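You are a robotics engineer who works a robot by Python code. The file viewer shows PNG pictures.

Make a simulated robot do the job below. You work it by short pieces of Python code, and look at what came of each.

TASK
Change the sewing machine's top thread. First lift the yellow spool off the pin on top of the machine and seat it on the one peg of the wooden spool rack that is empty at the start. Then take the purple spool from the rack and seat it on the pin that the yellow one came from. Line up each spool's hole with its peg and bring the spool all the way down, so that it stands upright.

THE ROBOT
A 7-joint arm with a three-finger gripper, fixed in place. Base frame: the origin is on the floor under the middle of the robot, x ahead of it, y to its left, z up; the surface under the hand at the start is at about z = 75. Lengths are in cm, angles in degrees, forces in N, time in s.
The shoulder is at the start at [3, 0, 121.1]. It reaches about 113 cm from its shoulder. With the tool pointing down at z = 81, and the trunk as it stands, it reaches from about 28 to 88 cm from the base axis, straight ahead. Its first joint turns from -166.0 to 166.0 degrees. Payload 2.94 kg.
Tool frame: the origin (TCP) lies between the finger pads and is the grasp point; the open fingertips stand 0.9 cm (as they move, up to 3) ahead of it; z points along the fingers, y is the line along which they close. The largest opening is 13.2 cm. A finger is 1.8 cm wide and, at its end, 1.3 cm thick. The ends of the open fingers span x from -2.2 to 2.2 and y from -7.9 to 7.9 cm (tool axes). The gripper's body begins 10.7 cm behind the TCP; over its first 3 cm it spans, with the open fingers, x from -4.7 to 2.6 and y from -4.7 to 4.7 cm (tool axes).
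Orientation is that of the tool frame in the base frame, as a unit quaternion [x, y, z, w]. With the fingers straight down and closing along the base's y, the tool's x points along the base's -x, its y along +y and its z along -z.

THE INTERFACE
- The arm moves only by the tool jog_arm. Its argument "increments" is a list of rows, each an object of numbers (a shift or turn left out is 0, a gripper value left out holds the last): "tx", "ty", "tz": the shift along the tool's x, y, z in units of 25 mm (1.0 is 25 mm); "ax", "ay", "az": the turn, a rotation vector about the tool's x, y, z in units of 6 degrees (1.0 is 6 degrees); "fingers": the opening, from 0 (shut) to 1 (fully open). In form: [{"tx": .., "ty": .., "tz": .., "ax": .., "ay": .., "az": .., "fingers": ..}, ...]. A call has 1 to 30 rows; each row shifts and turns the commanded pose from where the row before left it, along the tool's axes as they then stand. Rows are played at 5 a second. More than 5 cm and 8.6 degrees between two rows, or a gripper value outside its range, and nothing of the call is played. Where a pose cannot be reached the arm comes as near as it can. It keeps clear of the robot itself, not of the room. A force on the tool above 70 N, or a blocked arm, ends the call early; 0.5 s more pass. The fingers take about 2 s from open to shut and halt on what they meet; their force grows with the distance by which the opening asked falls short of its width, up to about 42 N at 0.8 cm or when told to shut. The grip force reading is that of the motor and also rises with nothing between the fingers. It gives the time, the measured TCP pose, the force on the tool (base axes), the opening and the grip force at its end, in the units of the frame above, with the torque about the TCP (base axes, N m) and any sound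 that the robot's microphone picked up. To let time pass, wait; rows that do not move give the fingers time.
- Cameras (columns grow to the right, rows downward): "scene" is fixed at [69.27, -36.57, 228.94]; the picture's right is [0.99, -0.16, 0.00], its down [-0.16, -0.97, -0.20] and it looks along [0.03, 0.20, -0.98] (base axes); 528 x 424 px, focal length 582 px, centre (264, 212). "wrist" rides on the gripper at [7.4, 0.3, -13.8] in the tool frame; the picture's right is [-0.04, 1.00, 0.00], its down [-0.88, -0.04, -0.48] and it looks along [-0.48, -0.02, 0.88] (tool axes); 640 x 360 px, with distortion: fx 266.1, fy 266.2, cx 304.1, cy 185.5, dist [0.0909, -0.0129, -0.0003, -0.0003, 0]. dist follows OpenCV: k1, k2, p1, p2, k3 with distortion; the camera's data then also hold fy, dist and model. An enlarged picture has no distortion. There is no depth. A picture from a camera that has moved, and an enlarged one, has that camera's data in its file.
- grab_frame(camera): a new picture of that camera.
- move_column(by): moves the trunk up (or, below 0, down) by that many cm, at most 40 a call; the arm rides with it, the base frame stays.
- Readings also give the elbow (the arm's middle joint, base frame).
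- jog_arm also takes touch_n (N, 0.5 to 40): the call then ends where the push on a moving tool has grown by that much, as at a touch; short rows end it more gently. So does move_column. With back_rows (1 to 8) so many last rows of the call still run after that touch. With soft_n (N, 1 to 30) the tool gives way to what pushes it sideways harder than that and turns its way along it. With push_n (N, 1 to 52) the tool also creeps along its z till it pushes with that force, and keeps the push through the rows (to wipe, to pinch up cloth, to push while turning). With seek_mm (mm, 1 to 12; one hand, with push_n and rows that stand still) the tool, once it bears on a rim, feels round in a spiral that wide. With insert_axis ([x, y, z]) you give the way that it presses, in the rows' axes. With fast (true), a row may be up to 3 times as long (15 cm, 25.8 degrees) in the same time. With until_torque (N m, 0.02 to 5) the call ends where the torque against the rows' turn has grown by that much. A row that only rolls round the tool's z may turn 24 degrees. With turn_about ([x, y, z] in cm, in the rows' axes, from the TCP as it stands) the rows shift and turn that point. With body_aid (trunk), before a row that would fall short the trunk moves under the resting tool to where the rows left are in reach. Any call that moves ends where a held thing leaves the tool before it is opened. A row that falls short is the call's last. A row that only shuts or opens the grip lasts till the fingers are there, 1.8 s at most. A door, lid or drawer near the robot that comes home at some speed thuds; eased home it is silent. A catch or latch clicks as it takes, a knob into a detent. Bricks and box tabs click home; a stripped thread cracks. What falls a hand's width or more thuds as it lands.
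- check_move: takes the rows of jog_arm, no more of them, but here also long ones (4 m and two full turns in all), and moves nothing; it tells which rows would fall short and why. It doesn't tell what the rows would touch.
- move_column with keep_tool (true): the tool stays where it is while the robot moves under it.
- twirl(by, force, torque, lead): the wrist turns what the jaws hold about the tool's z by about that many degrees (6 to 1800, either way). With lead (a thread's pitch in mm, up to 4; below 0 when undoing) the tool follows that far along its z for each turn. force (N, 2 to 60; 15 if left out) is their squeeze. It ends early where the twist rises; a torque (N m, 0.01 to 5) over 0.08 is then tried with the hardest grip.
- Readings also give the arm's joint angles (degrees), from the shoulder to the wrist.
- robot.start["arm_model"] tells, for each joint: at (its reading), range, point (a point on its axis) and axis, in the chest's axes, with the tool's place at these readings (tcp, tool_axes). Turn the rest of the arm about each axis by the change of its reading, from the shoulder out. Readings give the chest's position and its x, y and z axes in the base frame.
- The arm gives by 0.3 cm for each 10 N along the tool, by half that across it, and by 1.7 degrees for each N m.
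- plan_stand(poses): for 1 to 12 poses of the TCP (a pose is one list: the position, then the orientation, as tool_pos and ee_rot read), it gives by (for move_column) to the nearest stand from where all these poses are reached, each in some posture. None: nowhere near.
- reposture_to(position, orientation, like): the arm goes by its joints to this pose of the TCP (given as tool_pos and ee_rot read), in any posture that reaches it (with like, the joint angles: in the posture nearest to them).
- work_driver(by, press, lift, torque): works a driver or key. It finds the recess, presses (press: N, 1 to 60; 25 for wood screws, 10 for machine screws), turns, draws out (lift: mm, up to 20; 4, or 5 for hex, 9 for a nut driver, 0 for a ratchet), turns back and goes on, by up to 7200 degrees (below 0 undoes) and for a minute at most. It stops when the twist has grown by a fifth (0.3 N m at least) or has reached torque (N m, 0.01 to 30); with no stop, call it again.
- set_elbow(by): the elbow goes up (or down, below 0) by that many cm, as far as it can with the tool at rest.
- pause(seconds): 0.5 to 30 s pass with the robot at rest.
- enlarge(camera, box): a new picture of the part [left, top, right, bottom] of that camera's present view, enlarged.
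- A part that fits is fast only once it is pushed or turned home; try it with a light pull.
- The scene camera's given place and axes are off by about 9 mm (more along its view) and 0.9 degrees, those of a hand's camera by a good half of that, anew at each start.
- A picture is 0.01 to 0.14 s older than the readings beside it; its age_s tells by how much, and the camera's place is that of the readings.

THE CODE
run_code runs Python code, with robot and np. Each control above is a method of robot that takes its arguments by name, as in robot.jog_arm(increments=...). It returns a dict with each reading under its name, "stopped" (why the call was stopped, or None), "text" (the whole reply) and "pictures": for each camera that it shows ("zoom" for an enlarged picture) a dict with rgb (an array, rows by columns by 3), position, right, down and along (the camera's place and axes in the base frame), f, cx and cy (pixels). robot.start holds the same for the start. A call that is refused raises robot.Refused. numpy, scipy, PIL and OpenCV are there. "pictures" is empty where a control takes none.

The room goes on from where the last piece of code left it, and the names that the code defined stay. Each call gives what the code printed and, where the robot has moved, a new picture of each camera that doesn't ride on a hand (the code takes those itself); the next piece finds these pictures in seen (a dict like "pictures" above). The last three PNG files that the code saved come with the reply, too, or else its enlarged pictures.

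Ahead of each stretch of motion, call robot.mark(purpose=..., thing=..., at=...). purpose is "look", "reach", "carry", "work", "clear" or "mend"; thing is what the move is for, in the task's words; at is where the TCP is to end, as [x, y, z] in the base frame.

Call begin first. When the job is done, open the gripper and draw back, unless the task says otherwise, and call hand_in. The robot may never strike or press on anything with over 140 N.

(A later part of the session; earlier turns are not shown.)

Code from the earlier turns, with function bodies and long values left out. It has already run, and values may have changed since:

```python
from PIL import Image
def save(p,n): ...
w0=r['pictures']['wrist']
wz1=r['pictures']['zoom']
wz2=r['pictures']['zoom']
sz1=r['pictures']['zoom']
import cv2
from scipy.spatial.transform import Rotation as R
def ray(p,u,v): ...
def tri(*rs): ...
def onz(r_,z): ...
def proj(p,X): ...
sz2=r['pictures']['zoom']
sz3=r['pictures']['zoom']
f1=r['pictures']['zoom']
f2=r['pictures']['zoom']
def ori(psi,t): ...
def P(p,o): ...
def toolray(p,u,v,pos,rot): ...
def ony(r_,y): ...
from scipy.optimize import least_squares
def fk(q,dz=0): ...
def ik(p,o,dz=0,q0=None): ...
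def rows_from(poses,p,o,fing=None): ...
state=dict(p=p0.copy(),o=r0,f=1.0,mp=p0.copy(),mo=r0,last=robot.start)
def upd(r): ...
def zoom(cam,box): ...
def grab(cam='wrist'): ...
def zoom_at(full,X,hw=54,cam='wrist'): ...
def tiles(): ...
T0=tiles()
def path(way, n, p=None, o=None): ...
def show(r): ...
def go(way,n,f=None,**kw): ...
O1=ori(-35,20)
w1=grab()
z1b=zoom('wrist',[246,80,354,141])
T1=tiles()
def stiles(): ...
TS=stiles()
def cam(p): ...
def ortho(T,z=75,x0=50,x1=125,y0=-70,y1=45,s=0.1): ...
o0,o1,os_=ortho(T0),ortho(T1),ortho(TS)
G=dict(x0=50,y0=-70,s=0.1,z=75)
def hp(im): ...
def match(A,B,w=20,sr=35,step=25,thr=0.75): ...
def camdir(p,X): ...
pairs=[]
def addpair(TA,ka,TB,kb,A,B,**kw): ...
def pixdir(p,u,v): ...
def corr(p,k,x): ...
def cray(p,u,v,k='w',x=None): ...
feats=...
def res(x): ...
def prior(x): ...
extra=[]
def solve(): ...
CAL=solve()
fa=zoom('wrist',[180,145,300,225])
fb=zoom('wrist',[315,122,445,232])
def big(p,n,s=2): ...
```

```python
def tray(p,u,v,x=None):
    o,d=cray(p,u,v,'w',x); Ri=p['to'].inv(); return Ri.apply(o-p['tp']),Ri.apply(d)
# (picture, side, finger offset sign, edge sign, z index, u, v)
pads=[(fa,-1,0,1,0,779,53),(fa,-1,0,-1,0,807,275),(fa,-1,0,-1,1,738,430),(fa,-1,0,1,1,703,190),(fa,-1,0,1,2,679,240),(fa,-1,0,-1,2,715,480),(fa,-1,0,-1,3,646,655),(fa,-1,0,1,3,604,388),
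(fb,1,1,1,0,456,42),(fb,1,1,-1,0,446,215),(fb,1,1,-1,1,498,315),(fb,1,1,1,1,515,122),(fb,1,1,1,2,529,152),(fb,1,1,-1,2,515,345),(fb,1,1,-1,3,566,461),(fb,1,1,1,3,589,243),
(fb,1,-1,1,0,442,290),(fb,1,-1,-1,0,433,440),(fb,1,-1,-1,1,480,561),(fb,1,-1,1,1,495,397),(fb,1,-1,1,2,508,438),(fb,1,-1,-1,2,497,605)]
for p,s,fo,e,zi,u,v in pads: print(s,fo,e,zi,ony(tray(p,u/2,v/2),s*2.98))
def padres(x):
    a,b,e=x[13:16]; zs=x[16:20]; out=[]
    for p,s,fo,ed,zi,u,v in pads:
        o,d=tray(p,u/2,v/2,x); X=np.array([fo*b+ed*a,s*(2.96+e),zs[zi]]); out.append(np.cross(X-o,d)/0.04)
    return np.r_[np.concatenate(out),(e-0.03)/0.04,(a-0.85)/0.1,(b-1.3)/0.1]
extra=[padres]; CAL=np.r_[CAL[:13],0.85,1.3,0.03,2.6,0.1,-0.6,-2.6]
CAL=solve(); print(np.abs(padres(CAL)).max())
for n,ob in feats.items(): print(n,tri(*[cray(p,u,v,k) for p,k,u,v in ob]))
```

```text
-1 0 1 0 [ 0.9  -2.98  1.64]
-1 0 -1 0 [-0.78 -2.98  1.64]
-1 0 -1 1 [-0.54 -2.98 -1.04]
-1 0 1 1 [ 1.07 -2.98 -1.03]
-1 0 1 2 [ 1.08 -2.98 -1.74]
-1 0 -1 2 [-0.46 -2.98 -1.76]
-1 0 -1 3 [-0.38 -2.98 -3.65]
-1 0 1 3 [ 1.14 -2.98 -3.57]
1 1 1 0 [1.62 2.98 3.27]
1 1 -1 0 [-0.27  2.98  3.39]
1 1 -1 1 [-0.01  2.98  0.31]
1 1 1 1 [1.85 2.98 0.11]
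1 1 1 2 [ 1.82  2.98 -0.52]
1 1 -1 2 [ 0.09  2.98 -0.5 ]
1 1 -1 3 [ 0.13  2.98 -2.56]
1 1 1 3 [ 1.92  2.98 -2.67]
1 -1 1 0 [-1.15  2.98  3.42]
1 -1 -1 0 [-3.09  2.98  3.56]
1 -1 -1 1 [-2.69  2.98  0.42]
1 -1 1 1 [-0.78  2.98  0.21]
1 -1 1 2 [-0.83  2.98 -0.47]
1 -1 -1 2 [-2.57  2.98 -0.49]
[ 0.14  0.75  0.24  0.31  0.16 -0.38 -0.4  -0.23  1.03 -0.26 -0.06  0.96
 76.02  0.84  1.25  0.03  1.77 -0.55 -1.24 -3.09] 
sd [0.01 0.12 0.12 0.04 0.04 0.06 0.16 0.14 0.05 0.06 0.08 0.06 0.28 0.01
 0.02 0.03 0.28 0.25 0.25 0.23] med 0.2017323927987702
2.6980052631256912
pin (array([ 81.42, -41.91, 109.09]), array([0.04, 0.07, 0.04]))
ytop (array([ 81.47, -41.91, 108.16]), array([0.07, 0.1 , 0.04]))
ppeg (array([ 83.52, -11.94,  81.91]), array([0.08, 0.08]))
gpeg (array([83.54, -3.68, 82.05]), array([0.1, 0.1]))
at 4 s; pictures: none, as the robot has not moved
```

```python
pads0=[(f1,-1,0,1,0,346,42),(f1,-1,0,-1,0,355,87),(f1,-1,0,-1,1,325,122),(f1,-1,0,1,1,311,75),(f1,-1,0,1,2,300,88),(f1,-1,0,-1,2,314,136),(f1,-1,0,-1,3,282,178),(f1,-1,0,1,3,263,125),
(f2,1,1,1,0,328,24),(f2,1,1,-1,0,320,64),(f2,1,1,-1,1,346,98),(f2,1,1,1,1,360,50),(f2,1,-1,1,0,316,90),(f2,1,-1,-1,0,309,128),(f2,1,-1,-1,1,334,162),(f2,1,-1,1,1,341,123),(f2,1,1,1,2,372,58),(f2,1,1,-1,2,361,104),(f2,1,1,-1,3,398,143),(f2,1,1,1,3,412,85)]
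def padres0(x):
    a,b,e=x[13:16]; zs=x[16:20]+x[20]; out=[]
    for p,s,fo,ed,zi,u,v in pads0:
        o,d=tray(p,u,v,x); X=np.array([fo*b+ed*a,s*(6.595+e),zs[zi]]); out.append(np.cross(X-o,d)/0.08)
    return np.r_[np.concatenate(out),(zs[0]-0.8)/0.15]
extra=[padres,padres0]; CAL=np.r_[CAL[:20],-1.8]
CAL=solve(); print(np.abs(padres0(CAL)).max())
for n,ob in feats.items(): print(n,tri(*[cray(p,u,v,k) for p,k,u,v in ob]))
def cproj(p,X,k='w',x=None):
    c,Rm=corr(p,k,CAL if x is None else x); q=(np.array(X)-c)@Rm
    return np.stack([p['cx']+p['f']*q[...,0]/q[...,2],p['cy']+p['f']*q[...,1]/q[...,2]],-1)
def circ(c,r_,n=(0,0,1),N=90):
    n=np.array(n,float); n/=np.linalg.norm(n); a=np.cross(n,[0.3,1,0.1]); a/=np.linalg.norm(a); b=np.cross(n,a); t=np.linspace(0,2*np.pi,N,endpoint=False)
    return np.array(c)+r_*(np.outer(np.cos(t),a)+np.outer(np.sin(t),b))
def overlay(p,cs,n,k='w',s=2):
    im=cv2.resize(p['rgb'],None,fx=s,fy=s,interpolation=cv2.INTER_CUBIC)
    for c in cs:
        for u,v in np.atleast_2d(cproj(p,c,k)): cv2.circle(im,(int(round(u*s)),int(round(v*s))),1,(255,0,0),-1)
    Image.fromarray(im).save(n)
Y=tri(*[cray(p,u,v,k) for p,k,u,v in feats['ytop'][:2]])[0]; print('Y',Y)
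print('flange',np.linalg.norm(onz(cray(z1b,221,247),Y[2])-onz(cray(z1b,417,247),Y[2])),'hole',np.linalg.norm(onz(cray(z1b,295.5,251),Y[2])-onz(cray(z1b,343,251),Y[2])))
overlay(z1b,[circ(Y,1.6),circ(Y,0.39,N=20),circ(Y-[0,0,4.3],1.6)],'a.png')
```

```text
[ 0.1   0.41  0.48  0.33  0.22 -0.52 -0.32 -0.22  1.07 -0.29 -0.15  0.82
 75.36  0.85  1.29  0.09  2.59  0.2  -0.51 -2.41 -2.08] 
sd [0.02 0.08 0.1  0.03 0.03 0.04 0.16 0.14 0.05 0.06 0.08 0.04 0.22 0.01
 0.01 0.02 0.19 0.18 0.18 0.17 0.05] med 0.21241896576160713
5.422473608158351
pin (array([ 81.44, -41.95, 108.55]), array([0.04, 0.07, 0.05]))
ytop (array([ 81.48, -41.96, 107.61]), array([0.06, 0.1 , 0.04]))
ppeg (array([ 83.43, -11.87,  81.26]), array([0.08, 0.08]))
gpeg (array([83.42, -3.57, 81.39]), array([0.1, 0.1]))
Y [ 81.85 -42.26 107.06]
flange 3.174573787229952 hole 0.771057283090294
at 4 s; pictures: a.png
```

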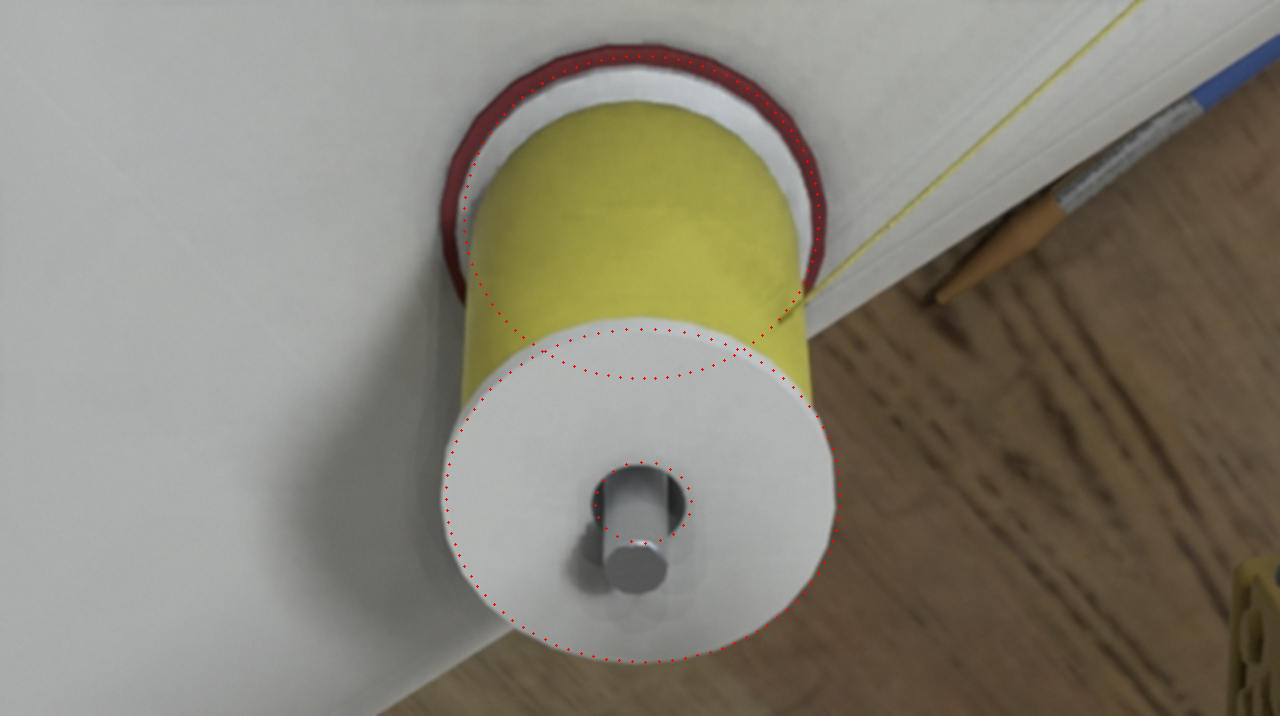

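```python
S=np.array([81.5,-42.0,107.6])
gr=S-O1.apply([-0.4,0,0.5]); print(gr)
robot.mark(purpose='reach',thing='yellow spool',at=gr.round(1).tolist())
r=go([(gr-4.5*O1.apply([0,0,1]),O1)],6)
w2=grab(); save(w2,'a.png'); z2=zoom_at(w2,S-[0,0,1.2],75); big(z2,'b.png'); T2=tiles()
print(cproj(z2,S)*2)
```

```text
[ 81.05 -41.69 107.93]
stopped None pos [79.8, -40.98, 112.19] F [0.3, -0.1, -0.2] Tq [-0.03, 0.04, -0.02] gap 5.92 0.1 q [27.2, 42.9, 15.0, 48.9, -3.5, 53.2, 9.4] t 5.4
err [ 0.01 -0.18  0.03] [-0.14  0.25 -0.  ]
[622.87 404.75]
at 5 s; pictures: scene, a.png, b.png
```

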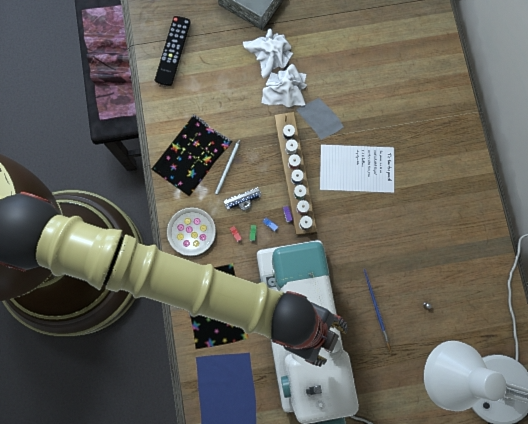

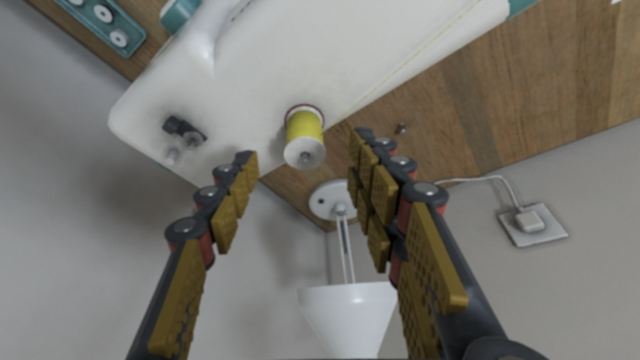

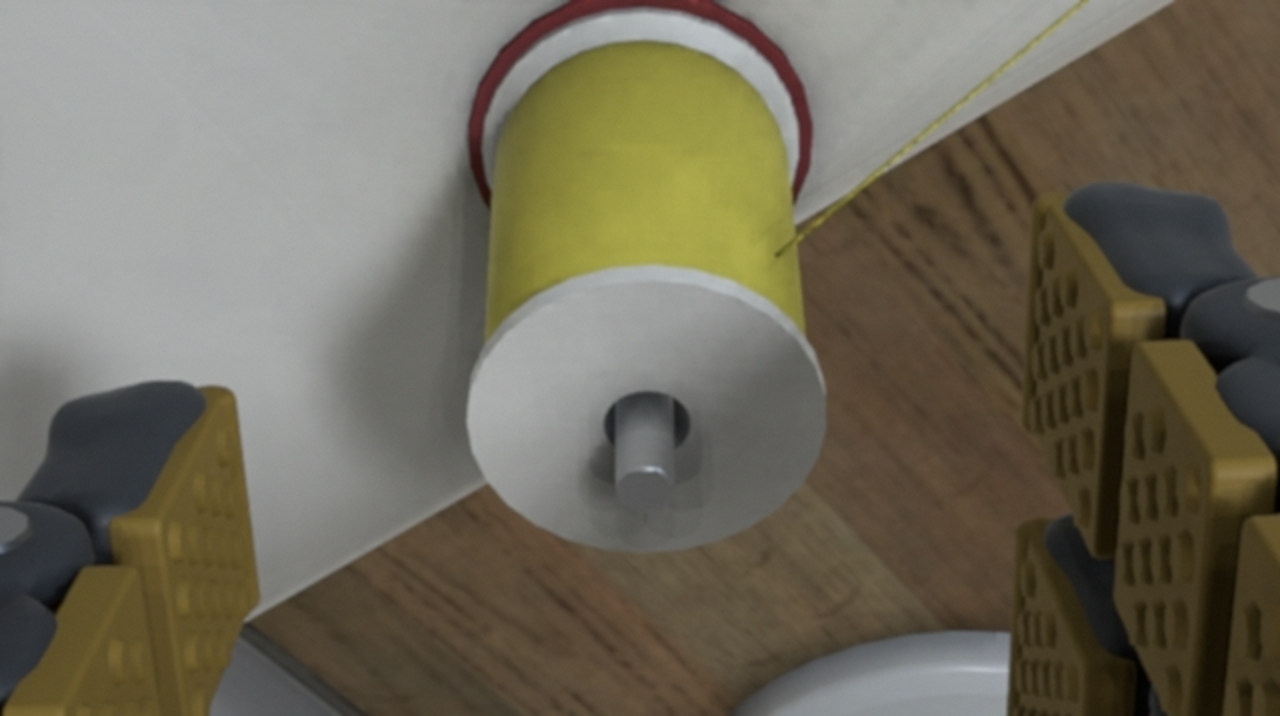

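```python
o2=ortho(T2)
addpair(T0,'w',T2,'w',o0,o2,thr=0.6,step=20); addpair(T1,'w',T2,'w',o1,o2,thr=0.7,step=20); addpair(T2,'w',TS,'s',o2,os_,thr=0.6,step=20)
feats['pin'].append((z2,'w',645/2,488/2)); feats['ytop'].append((z2,'w',647.5/2,424/2))
CAL=solve()
for n,ob in feats.items(): print(n,tri(*[cray(p,u,v,k) for p,k,u,v in ob]))
for n in('pin','ytop'):
    ob=feats[n]
    print(n,'w1w2',tri(*[cray(p,u,v,k) for p,k,u,v in (ob[1],ob[3])]),'w0w2',tri(*[cray(p,u,v,k) for p,k,u,v in (ob[0],ob[3])]))
for p in (w0,z1b,z2):
    c,Rm=cam(p); print(p['to'].inv().apply(c-p['tp']), np.degrees((p['to'].inv()*R.from_matrix(Rm)).as_rotvec()))
for pa,ka,da,pb,kb,db in pairs:
    ca,Ra=corr(pa,ka,CAL); cb,Rb=corr(pb,kb,CAL); a=da@Ra.T; b=db@Rb.T
    A=ca+a*((CAL[12]-ca[2])/a[:,2:]); B=cb+b*((CAL[12]-cb[2])/b[:,2:]); print(len(A),np.median(A-B,0)*10,np.median(abs(A-B),0)*10)
```

```text
131 [0.12 0.81]
157 [0.28 0.08]
110 [0.83 0.76]
[ 0.18  2.55 -1.34  0.12 -0.05  0.54 -1.12  0.23  1.04  0.13  0.49  1.83
 80.32  0.73  1.07 -0.41 -2.62 -4.64 -5.24 -6.78 -1.46] 
sd [0.01 0.09 0.07 0.03 0.04 0.05 0.15 0.12 0.05 0.05 0.08 0.06 0.16 0.01
 0.02 0.03 0.23 0.21 0.2  0.19 0.07] med 0.5119274652269912
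pin (array([ 81.1 , -41.59, 112.33]), array([0.09, 0.13, 0.02, 0.1 ]))
ytop (array([ 81.14, -41.58, 111.48]), array([0.09, 0.14, 0.03, 0.08]))
ppeg (array([ 83.8 , -12.4 ,  86.08]), array([0.08, 0.08]))
gpeg (array([83.95, -4.36, 86.22]), array([0.09, 0.09]))
pin w1w2 (array([ 81.33, -41.8 , 111.91]), array([0.1, 0.1])) w0w2 (array([ 79.65, -40.41, 114.22]), array([0.02, 0.02]))
ytop w1w2 (array([ 81.2 , -41.67, 111.34]), array([0.11, 0.11])) w0w2 (array([ 80.98, -41.36, 111.74]), array([0.01, 0.01]))
[  7.3    0.41 -13.59] [-22.05 -22.82  90.54]
[  7.45   0.2  -13.77] [-21.89 -22.88  90.28]
[  7.42   0.47 -13.71] [-22.01 -22.89  90.42]
379 [0.03 0.04 0.  ] [0.33 0.16 0.  ]
242 [ 0.29 -0.12  0.  ] [0.41 0.29 0.  ]
256 [-0.27  0.01  0.  ] [0.33 0.27 0.  ]
131 [-0.74  0.09  0.  ] [0.91 0.98 0.  ]
157 [-1.    0.25  0.  ] [1.06 0.77 0.  ]
110 [ 0.66 -0.3   0.  ] [0.7  0.54 0.  ]
at 5 s; pictures: none, as the robot has not moved
```

```python
views=[w0,w1,w2]
def vid(p):
    for i,v in enumerate(views):
        if np.allclose(v['position'],p['position'],atol=1e-6): return i
    raise KeyError
def mounts():
    return np.array([v['to'].inv().apply(cam(v)[0]-v['tp']) for v in views]),R.concatenate([v['to'].inv()*R.from_matrix(cam(v)[1]) for v in views])
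Mt=np.array([7.4,0.3,-13.75]); MR=mounts()[1].mean(); print(MR.as_matrix().T)
NB=21
def corr(p,k,x):
    c,Rm=cam(p)
    if k=='w':
        j=NB+6*vid(p); c=c+x[j:j+3]; Rm=R.from_rotvec(np.radians(x[j+3:j+6])).as_matrix()@Rm
    i=0 if k=='w' else 6
    return c+Rm@x[i:i+3], Rm@R.from_rotvec(np.radians(x[i+3:i+6])).as_matrix()
def toolpose(p,x=None):
    x=CAL if x is None else x
    c,Rm=cam(p); j=NB+6*vid(p); c=c+x[j:j+3]; Rc=R.from_rotvec(np.radians(x[j+3:j+6]))*R.from_matrix(Rm)
    o=Rc*MR.inv(); return c-o.apply(Mt),o
def tray(p,u,v,x=None):
    x=CAL if x is None else x
    return Mt+MR.apply(x[:3]), (MR*R.from_rotvec(np.radians(x[3:6]))).apply(pixdir(p,u,v))
SC,SR=0.1,0.15
def prior(x):
    out=[x[:3]/0.35,x[3:6]/0.35,x[6:9]/0.7,x[9:12]/0.6,[(x[12]-75)/0.7]]
    for i,v in enumerate(views):
        j=NB+6*i; tp,to=toolpose(v,x)
        out+=[x[j:j+3]/SC,x[j+3:j+6]/SR,(tp-v['tp'])/0.12,np.degrees((to*v['to'].inv()).as_rotvec())/0.2]
    return np.concatenate(out)
def solve():
    def f(x):
        r_=res(x); r_=np.sign(r_)*np.sqrt(2*np.log1p(r_**2/2)); return np.r_[r_,prior(x)]
    s=least_squares(f,CAL,max_nfev=40); C=np.linalg.pinv(s.jac.T@s.jac); print(s.x[:NB],'\nsd',np.sqrt(np.diag(C))[:13],'\n',s.x[NB:].reshape(-1,6),'med',np.median(abs(res(s.x)))); return s.x
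CAL=np.r_[np.zeros(12),75,0.85,1.3,0.03,2.6,0.2,-0.5,-2.4,-1.8,np.zeros(18)]
CAL=solve()
for n,ob in feats.items(): print(n,tri(*[cray(p,u,v,k) for p,k,u,v in ob]))
print(np.abs(padres(CAL)).max(),np.abs(padres0(CAL)).max())
for v in views: print(toolpose(v)[0],v['tp'])
```

```text
[[-0.04  1.   -0.  ]
 [-0.88 -0.04 -0.48]
 [-0.48 -0.02  0.88]]
[-0.06  0.35  0.28  0.29  0.51 -0.6  -0.84  0.29  0.96 -0.08 -0.01  0.49
 75.63  0.87  1.31  0.14  2.67  0.23 -0.5  -2.44 -2.01] 
sd [0.03 0.08 0.14 0.08 0.1  0.09 0.21 0.18 0.28 0.07 0.09 0.11 0.26] 
 [[ 0.01 -0.1  -0.   -0.08 -0.03  0.13]
 [ 0.1   0.07  0.02 -0.02 -0.05 -0.04]
 [-0.13 -0.05  0.07  0.04 -0.01 -0.01]] med 0.146445764910208
pin (array([ 81.36, -41.89, 108.74]), array([0.02, 0.  , 0.01, 0.01]))
ytop (array([ 81.4 , -41.89, 107.85]), array([0.05, 0.02, 0.02, 0.03]))
ppeg (array([ 83.28, -11.8 ,  81.57]), array([0.08, 0.08]))
gpeg (array([83.23, -3.51, 81.7 ]), array([0.1, 0.1]))
2.777613919357833 1.8126041603024112
[ 58.15 -20.07 131.49] [ 58.03 -20.09 131.65]
[ 78.69 -39.69 118.41] [ 78.71 -39.69 118.38]
[ 79.76 -40.89 112.22] [ 79.8  -40.98 112.19]
at 5 s; pictures: none, as the robot has not moved
```

```python
PIN=tri(*[cray(p,u,v,k) for p,k,u,v in feats['pin']])[0]; S=tri(*[cray(p,u,v,k) for p,k,u,v in feats['ytop']])[0]
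print('flange',np.linalg.norm(onz(cray(z2,468/2,415/2),S[2])-onz(cray(z2,826/2,415/2),S[2])),'hole',np.linalg.norm(onz(cray(z2,604/2,212),S[2])-onz(cray(z2,691/2,212),S[2])),'pin',np.linalg.norm(onz(cray(z2,615/2,244),PIN[2])-onz(cray(z2,675/2,244),PIN[2])))
def zfit(p,u,v,c,r_):
    from scipy.optimize import brentq
    ry=cray(p,u,v); zs=np.arange(c[2]-8,c[2]+1,0.01); d=np.array([np.linalg.norm((onz(ry,z)-c)[:2])-r_ for z in zs]); i=np.where(np.diff(np.sign(d)))[0]; return zs[i]
for r_ in (1.53,1.55,1.6): print(r_,zfit(z1b,318,33,S,r_),zfit(z2,645/2,8/2,S,r_))
def linedist(ry,c,n=(0,0,1)):
    o,d=ry; m=np.cross(d,n); return (o-c)@m/np.linalg.norm(m)
print('body',linedist(cray(z2,488/2,130),S),linedist(cray(z2,800/2,130),S),'bottomflange',linedist(cray(z2,482/2,70),S),linedist(cray(z2,799/2,70),S),'felt',linedist(cray(z2,469/2,65),S),linedist(cray(z2,812/2,65),S))
overlay(z2,[circ(S,1.54),circ(S,0.375,N=20),circ(S-[0,0,4.2],1.54),circ(PIN,0.25,N=16)],'a.png')
```

```text
flange 3.0723394216094055 hole 0.7495325054513085 pin 0.49964990705022855
1.53 [103.83] [103.83]
1.55 [103.87] [103.86]
1.6 [103.97] [103.94]
body 1.4447203940075042 -1.4249146427835537 bottomflange 1.5668634617001465 -1.5209519784224201 felt 1.6985343559476358 -1.655087625263827
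at 5 s; pictures: a.png
```

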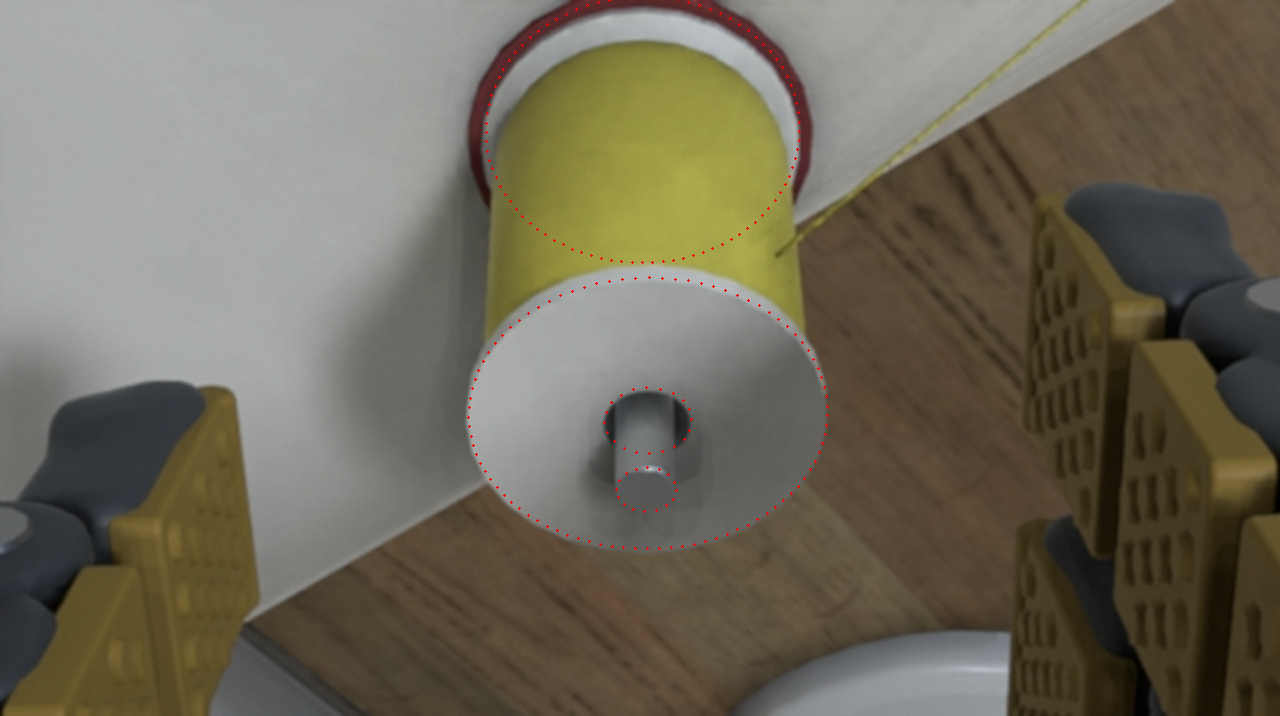

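```python
state['mp'],state['mo']=toolpose(w2)
Og=state['mo']; print(np.degrees((Og*O1.inv()).as_rotvec()))
gr=S-O1.apply([-0.4,0,0.7]); print(gr)
robot.mark(purpose='reach',thing='yellow spool',at=gr.round(1).tolist())
n=5; poses=path([(gr,O1)],n)
rows=rows_from(poses,state['mp'],state['mo'],np.linspace(0.45,0.33,n))
r=robot.jog_arm(increments=rows); upd(r); show(r)
w3=grab(); z3=zoom_at(w3,S-[0,0,1.4],90); big(z3,'b.png'); print(cproj(z2,S)*2)
views.append(w3); CAL=np.r_[CAL,np.zeros(6)]
overlay(z3,[circ(S,1.54),circ(S-[0,0,4.0],1.54),circ(PIN,0.25,N=16)],'b.png'); print(toolpose(w3)[0]); T3=tiles()
```

```text
[-0.11  0.21 -0.02]
[ 80.89 -41.53 108.37]
stopped None pos [81.0, -41.59, 108.3] F [0.5, -0.7, 0.3] Tq [0.02, 0.01, 0.01] gap 4.35 0.1 q [27.4, 46.7, 15.2, 46.8, -3.2, 50.9, 9.3] t 6.9
[647.8  420.73]
[ 80.96 -41.6  108.22]
at 7 s; pictures: scene, b.png
```

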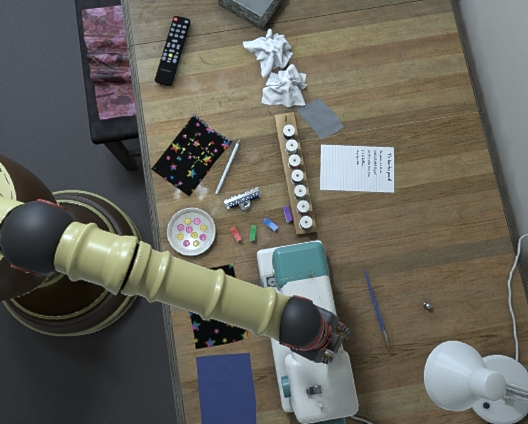

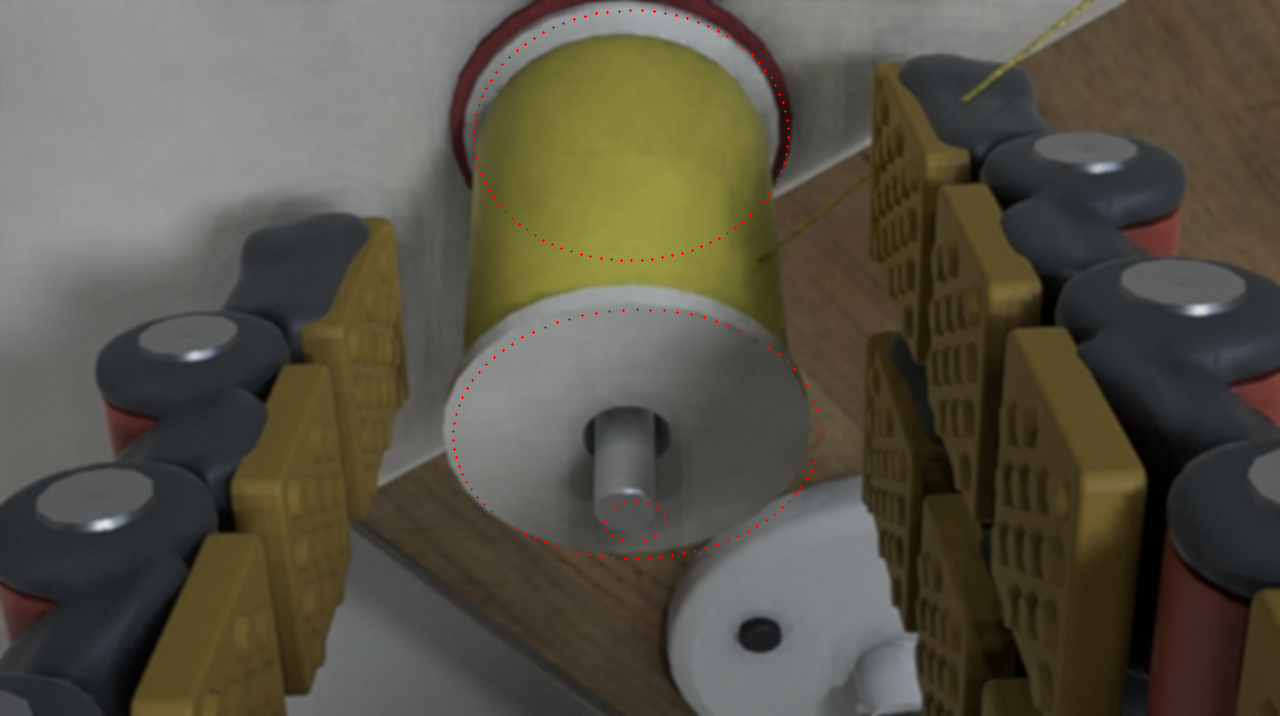

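```python
feats['pin'].append((z3,'w',625/2,513/2)); feats['ytop'].append((z3,'w',626.5/2,436/2))
CAL=solve()
PIN=tri(*[cray(p,u,v,k) for p,k,u,v in feats['pin']])[0]; S=tri(*[cray(p,u,v,k) for p,k,u,v in feats['ytop']])[0]
tp3,to3=toolpose(w3); print(PIN,S,tp3,'in tool',to3.inv().apply(S-tp3),to3.inv().apply(PIN-tp3))
d=to3.inv().apply(S-tp3); dy=float(d[1])
print(dy)
```

```text
[-0.06  0.34  0.29  0.29  0.5  -0.59 -0.84  0.3   0.96 -0.08 -0.02  0.51
 75.6   0.87  1.31  0.14  2.68  0.24 -0.48 -2.43 -2.01] 
sd [0.03 0.08 0.14 0.08 0.1  0.09 0.21 0.18 0.28 0.07 0.09 0.11 0.25] 
 [[ 0.   -0.1  -0.01 -0.08 -0.03  0.12]
 [ 0.08  0.06  0.02 -0.02 -0.05 -0.05]
 [-0.14 -0.06  0.06  0.04 -0.01 -0.01]
 [ 0.05  0.03  0.05  0.01 -0.02  0.02]] med 0.14497940579802915
[ 81.35 -41.91 108.71] [ 81.39 -41.9  107.83] [ 81.01 -41.57 108.27] in tool [-0.32 -0.06  0.59] [-0.6  -0.08 -0.25]
-0.05750600368401669
at 7 s; pictures: none, as the robot has not moved
```

```python
r=robot.jog_arm(increments=[dict(ty=-0.02,tz=-0.06,fingers=0.17),dict(fingers=0.17),dict(),dict(),dict()]); upd(r); show(r)
w4=grab(); z4=zoom_at(w4,S-[0,0,1.1],90); big(z4,'b.png')
views.append(w4); CAL=np.r_[CAL,np.zeros(6)]; print(toolpose(w4)[0])
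```

```text
stopped None pos [80.97, -41.55, 108.44] F [-0.1, 0.2, -0.2] Tq [0.0, -0.03, 0.0] gap 3.01 31.4 q [27.4, 46.6, 15.1, 46.8, -3.1, 51.1, 9.2] t 8.1
[ 80.93 -41.64 108.42]
at 8 s; pictures: scene, b.png
```

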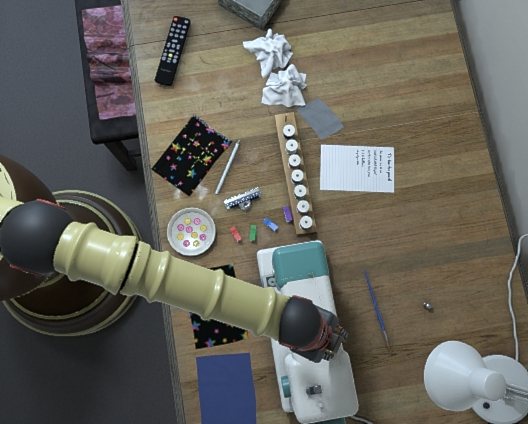

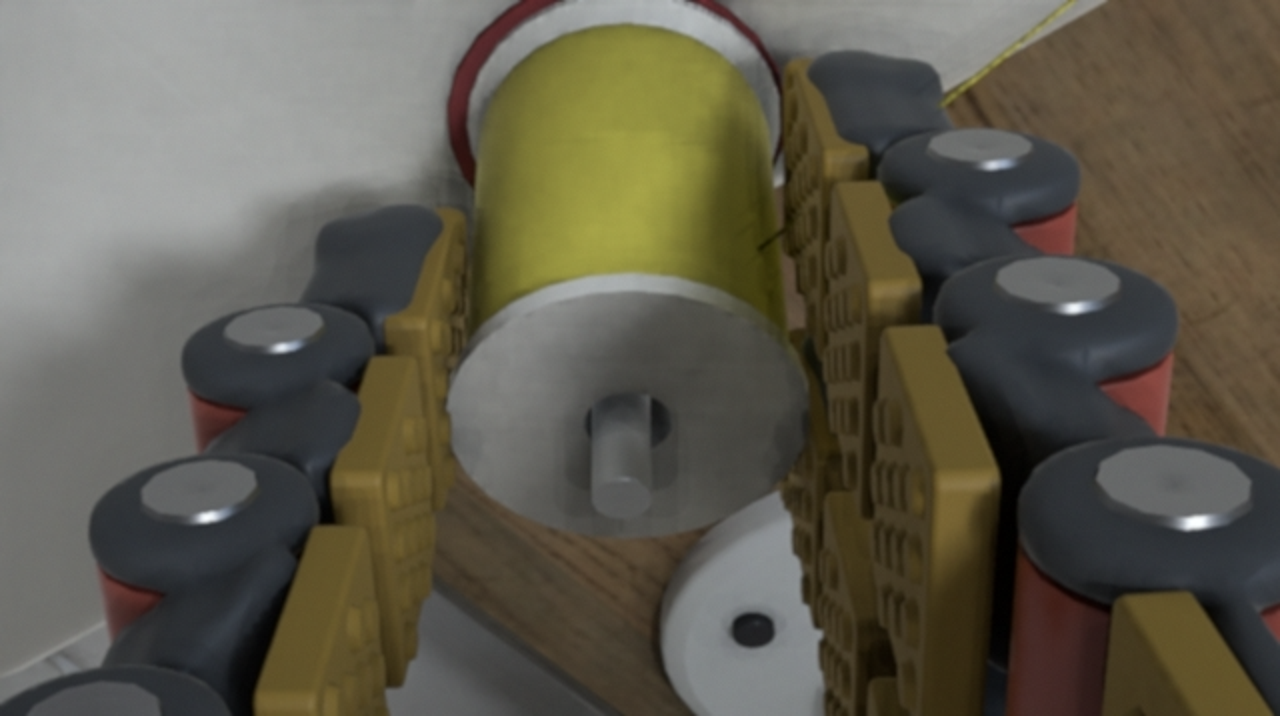

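```python
HOLD=dict(tp=(np.array(state['mp'])+toolpose(w4)[0])/2,to=state['mo'])
robot.mark(purpose='carry',thing='yellow spool',at=[82.6,18.6,82.0])
r=go([(state['mp']+[0,0,7.0],state['mo'])],9,touch_n=12)
w5=grab(); save(w5,'a.png'); views.append(w5); CAL=np.r_[CAL,np.zeros(6)]
HB=[220,95,390,215]
z5=zoom('wrist',HB); big(z5,'b.png'); z5p=zoom_at(w5,PIN-[0,0,2],70); big(z5p,'c.png')
```

```text
stopped None pos [80.84, -41.54, 115.42] F [0.3, 1.0, -0.2] Tq [0.0, -0.01, -0.02] gap 3.01 31.6 q [27.4, 45.7, 11.5, 44.4, -2.8, 58.2, 8.8] t 11.3
err [-0.13  0.01 -0.02] [0. 0. 0.]
at 11 s; pictures: scene, a.png, b.png, c.png
```

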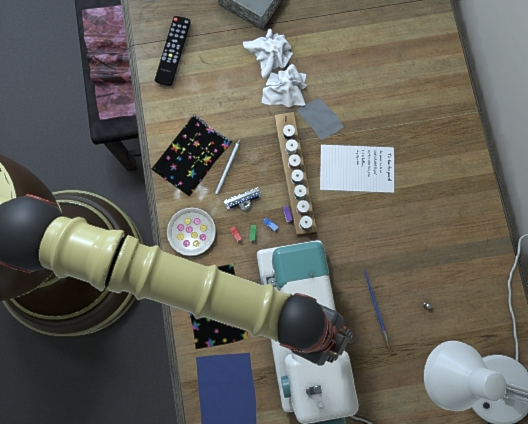

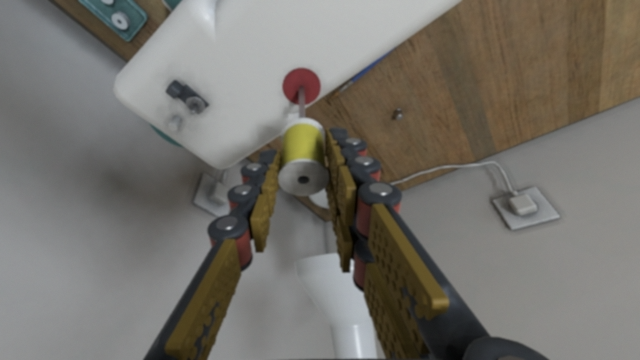

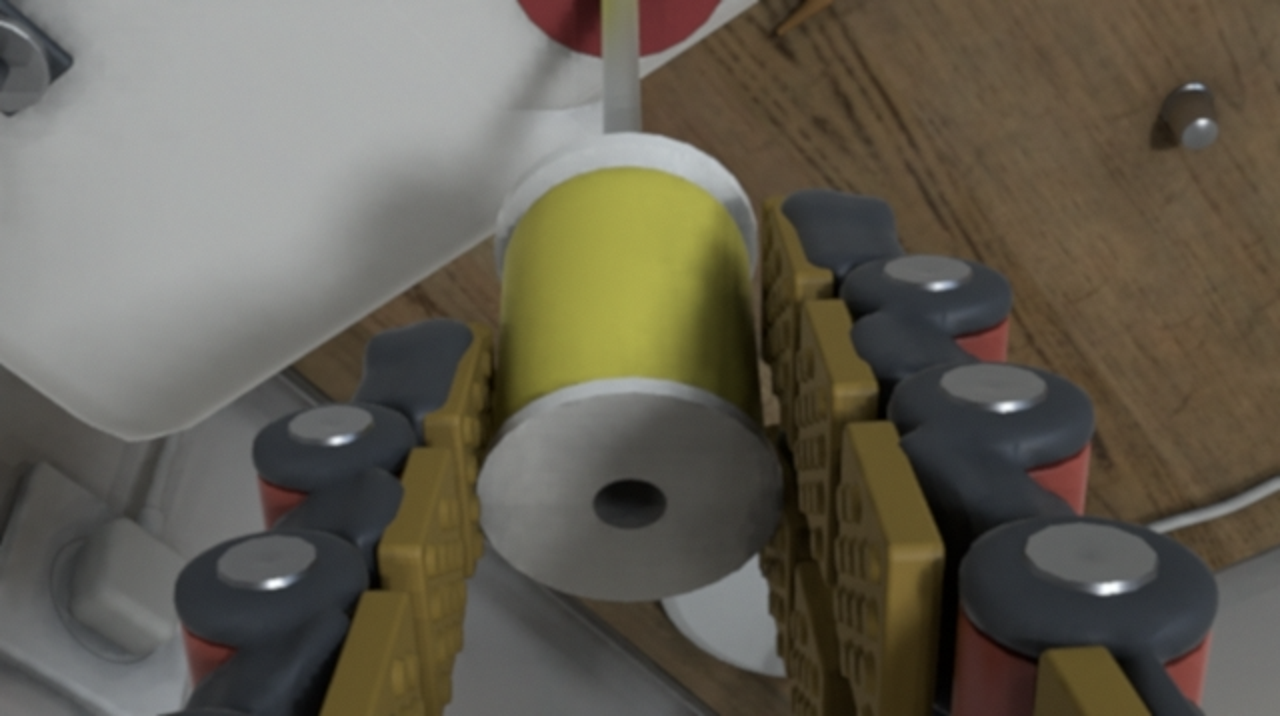

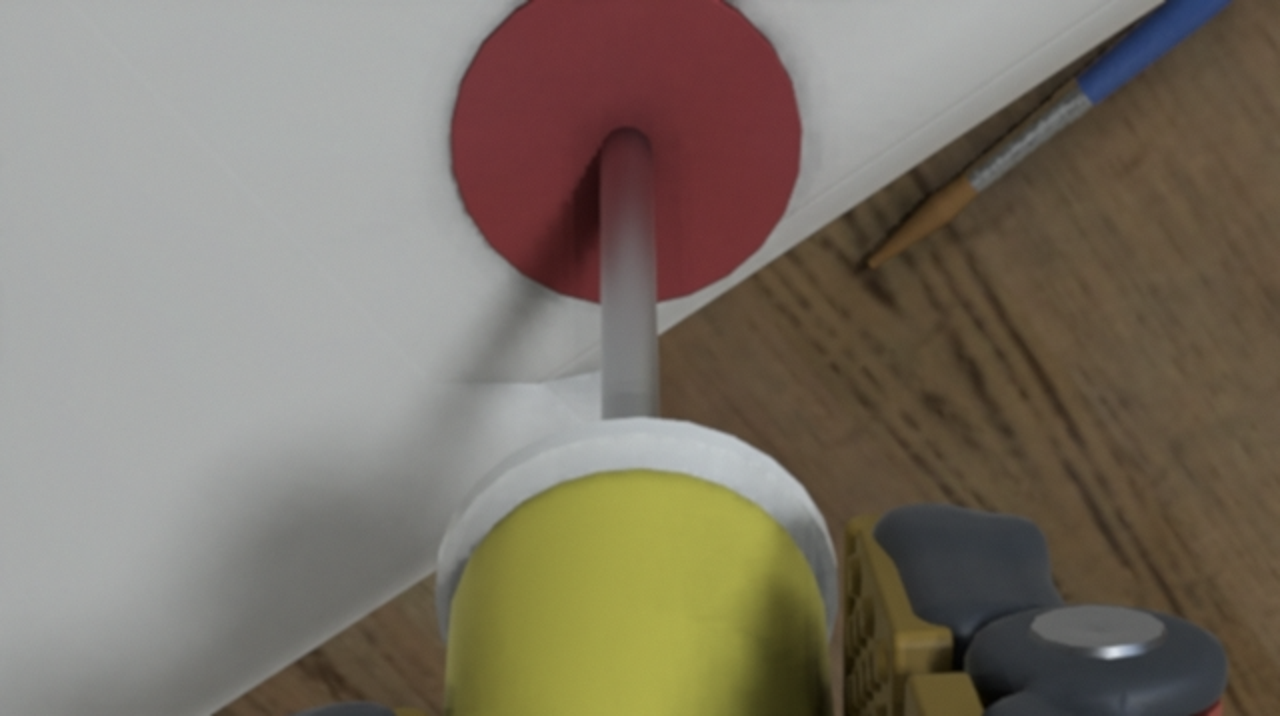

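```python
from scipy.ndimage import map_coordinates, gaussian_filter
def tcam(x=None):
    x=CAL if x is None else x
    return Mt+MR.apply(x[:3]), (MR*R.from_rotvec(np.radians(x[3:6]))).as_matrix()
def pj(p,X,cm):
    q=(np.array(X)-cm[0])@cm[1]; return np.stack([p['cx']+p['f']*q[...,0]/q[...,2],p['cy']+p['f']*q[...,1]/q[...,2]],-1)
RF,RH,RB,HS=1.537,0.375,1.435,4.0
def spool_pts(c,n,cm):
    n=n/np.linalg.norm(n); e=cm[0]-c; a=e-n*(e@n); a/=np.linalg.norm(a); b=np.cross(n,a)
    def arc(cc,r_,t): t=np.radians(t); return cc+r_*(np.outer(np.cos(t),a)+np.outer(np.sin(t),b)), np.outer(-np.sin(t),a)+np.outer(np.cos(t),b)
    L=[arc(c,RF,np.linspace(105,255,30)),arc(c-0.15*n,RF,np.linspace(-70,70,25)),arc(c,RH,np.linspace(-180,165,24)),arc(c-HS*n,RF,np.linspace(-75,75,30))]
    return np.vstack([l[0] for l in L]),np.vstack([l[1] for l in L]),np.concatenate([np.full(len(l[0]),i) for i,l in enumerate(L)])
def edgefit(p,model,x0,sig,cm,srs=(7,4,2.5),name=None):
    img=gaussian_filter(p['rgb'].astype(float),(0.8,0.8,0)); x=np.array(x0,float)
    for sr in srs:
        Pp,Tt,gid=model(x); uv=pj(p,Pp,cm); t=pj(p,Pp+0.01*Tt,cm)-uv; t/=np.linalg.norm(t,axis=1,keepdims=True); nn=np.c_[-t[:,1],t[:,0]]
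        s=np.arange(-sr,sr+.01,0.2); q=uv[:,None]+s[None,:,None]*nn[:,None]
        pr=np.stack([map_coordinates(img[...,k],[q[...,1],q[...,0]],order=3,mode='nearest') for k in range(3)],-1)
        g=np.linalg.norm(np.gradient(pr,axis=1),axis=-1)/0.2; i=g.argmax(1); st=g.max(1)
        H,W=img.shape[:2]; ok=(st>3)&(i>0)&(i<len(s)-1)&(uv[:,0]>3)&(uv[:,0]<W-3)&(uv[:,1]>3)&(uv[:,1]<H-3); tg=uv+s[i][:,None]*nn
        def f(y): 
            d=((pj(p,model(y)[0],cm)-tg)*nn).sum(1)[ok]/0.4; return np.r_[np.sign(d)*np.sqrt(2*np.log1p(d*d/2)),(y-x0)/sig]
        sol=least_squares(f,x); x=sol.x
    d=((pj(p,model(x)[0],cm)-tg)*nn).sum(1)
    print('n',ok.sum(),'res by group',[round(float(np.median(d[ok&(gid==k)])),2) for k in np.unique(gid) if (ok&(gid==k)).any()],'sd',np.sqrt(np.diag(np.linalg.inv(sol.jac.T@sol.jac))).round(3))
    if name:
        im=cv2.resize(p['rgb'],None,fx=2,fy=2,interpolation=cv2.INTER_CUBIC)
        for u,v in pj(p,model(x)[0],cm): cv2.circle(im,(int(round(2*u+.5)),int(round(2*v+.5))),1,(255,0,0),-1)
        Image.fromarray(im).save(name)
    return x
def nvec(a,b): return R.from_euler('yx',[a,b],degrees=True).apply([0,0,-1])
print(nvec(20,0),O1.inv().apply([0,0,1]))
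def inhand(p,x0=(-0.35,0,0.7,20,0),name='a.png',sig=(0.5,0.5,0.5,5,5),**kw):
    cm=tcam(); x=edgefit(p,lambda y:spool_pts(y[:3],nvec(y[3],y[4]),cm),np.array(x0,float),np.array(sig),cm,name=name,**kw)
    print('top',x[:3],'angles',x[3:],'bottom',x[:3]-HS*nvec(*x[3:])); return x
print('seated',inhand(z3,(-0.32,-0.06,0.59,20,0),name='c.png'), to3.inv().apply([0,0,1]),to3.inv().apply(S-[0,0,4]-tp3))
hy=inhand(z5)
print('exp',HOLD['to'].inv().apply(S-HOLD['tp']))
EP=onz(cray(sz2,230,139,'s'),81.6); print('empty peg',EP, zfit(sz2,225,202,EP,0.25) if 0 else '', onz(cray(sz2,256,279,'s'),81.6))
for z in (76.6,76.8,77,77.2): print(onz(cray(sz2,224.5,198,'s'),z))
```

```text
[-0.34  0.   -0.94] [-0.34  0.   -0.94]
n 99 res by group [0.09, -0.08, 0.92, 0.07] sd [0.   0.   0.01 0.05 0.05]
top [-0.24 -0.07  0.46] angles [19.46  0.16] bottom [ 1.1  -0.08  4.23]
seated [-0.24 -0.07  0.46 19.46  0.16] [-0.34  0.   -0.94] [ 1.06 -0.06  4.34]
n 92 res by group [0.14, -0.17, 0.58, -0.12] sd [0.01 0.   0.01 0.07 0.08]
top [-0.25  0.    0.61] angles [19.61 -0.42] bottom [1.09 0.03 4.38]
exp [-0.29 -0.    0.75]
empty peg [83.29 17.4  81.6 ]  [83.28 13.21 81.6 ]
[83.32 17.49 76.6 ]
[83.3  17.42 76.8 ]
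[83.28 17.35 77.  ]
[83.26 17.27 77.2 ]
at 11 s; pictures: c.png, a.png
```

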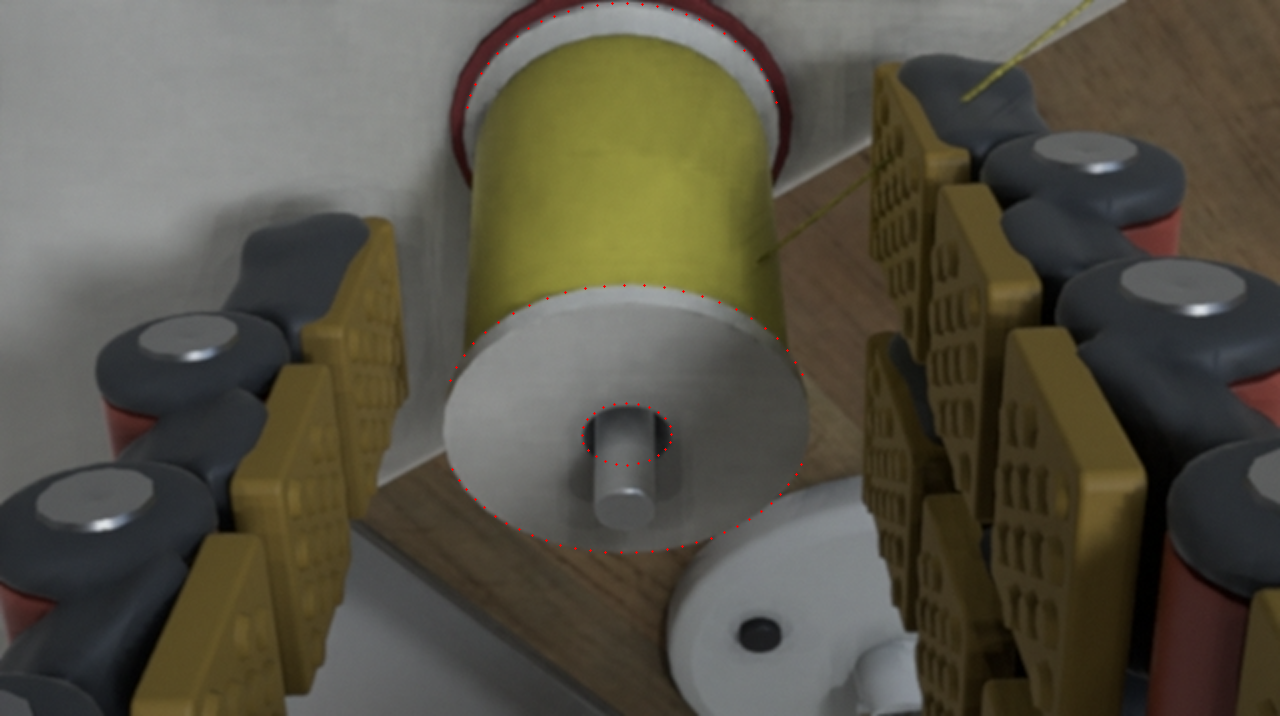

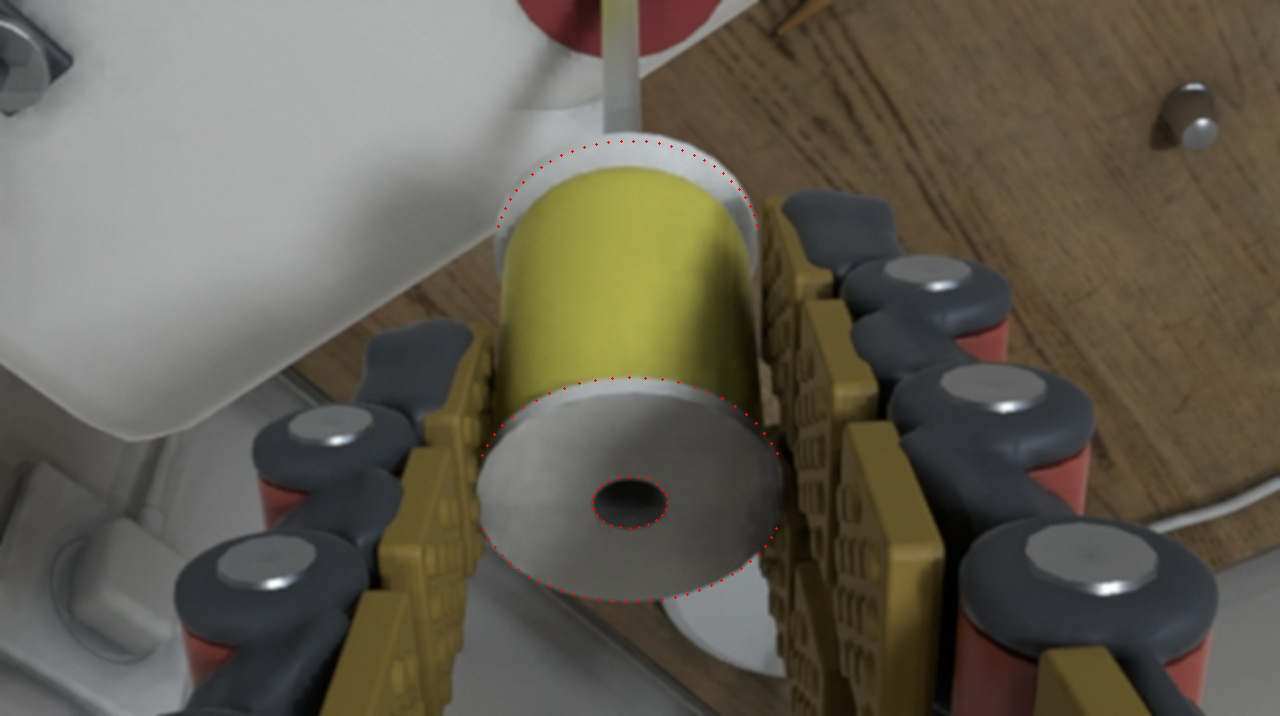

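```python
RF,RH=1.55,0.365; HS=4.03
print('seated',inhand(z3,(-0.32,-0.06,0.59,20,0),name=None))
HS=4.14
hy=inhand(z5,(-0.3,0,0.72,20,0),srs=(4,3,2))
O2=ori(-72,20)
bot=hy[:3]-HS*nvec(*hy[3:])
pre=EP+[0,0,6.0]-O2.apply(bot); print(pre, EP+[0,0,-4.8]-O2.apply(bot))
way=[(np.array([80.5,-22,115.5]),ori(-46,20)),(np.array([81.0,0,108.5]),ori(-59,20)),(pre+[0,-0.5,5],ori(-70,20)),(pre,O2)]
print(robot.check_move(increments=rows_from(way+[(pre-[0,0,11],O2)],state['mp'],state['mo']))['text'])
for pp,oo in way+[(pre-[0,0,11],O2)]:
    q,e=ik(pp,oo); js=fk(q)[2]; print(q.round(0),round(e,2),np.linalg.norm(js[5]-js[1]).round(1))
print('machine head corners',[tri(cray(w0,a,b),cray(robot.start['pictures']['scene'],c,d,'s')) for a,b,c,d in [(317,187,322,242)]])
```

```text
n 97 res by group [0.09, -0.18, 0.41, 0.06] sd [0.   0.   0.01 0.05 0.05]
top [-0.29 -0.07  0.57] angles [19.47  0.15] bottom [ 1.05 -0.08  4.37]
seated [-0.29 -0.07  0.57 19.47  0.15]
n 103 res by group [0.19, -0.2, -0.0, 0.02] sd [0.01 0.   0.01 0.06 0.06]
top [-0.28  0.    0.68] angles [20.01 -0.12] bottom [1.13 0.01 4.57]
[83.12 17.87 92.28] [83.12 17.87 81.48]
every row is in reach
[ 12.  34.  19.  57. -13.  55.  40.] 0.0 75.5
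[ -6.  36.  23.  55. -21.  59.  75.] 0.0 74.9
[-19.  59.  15.  40. -22.  68.  97.] 0.0 81.4
[-19.  64.  14.  37. -22.  66. 100.] 0.0 82.0
[-19.  75.  13.  32. -23.  62. 102.] 0.0 83.2
machine head corners [(array([ 86.46, -17.31,  80.06]), array([0.14, 0.14]))]
at 11 s; pictures: scene, a.png
```

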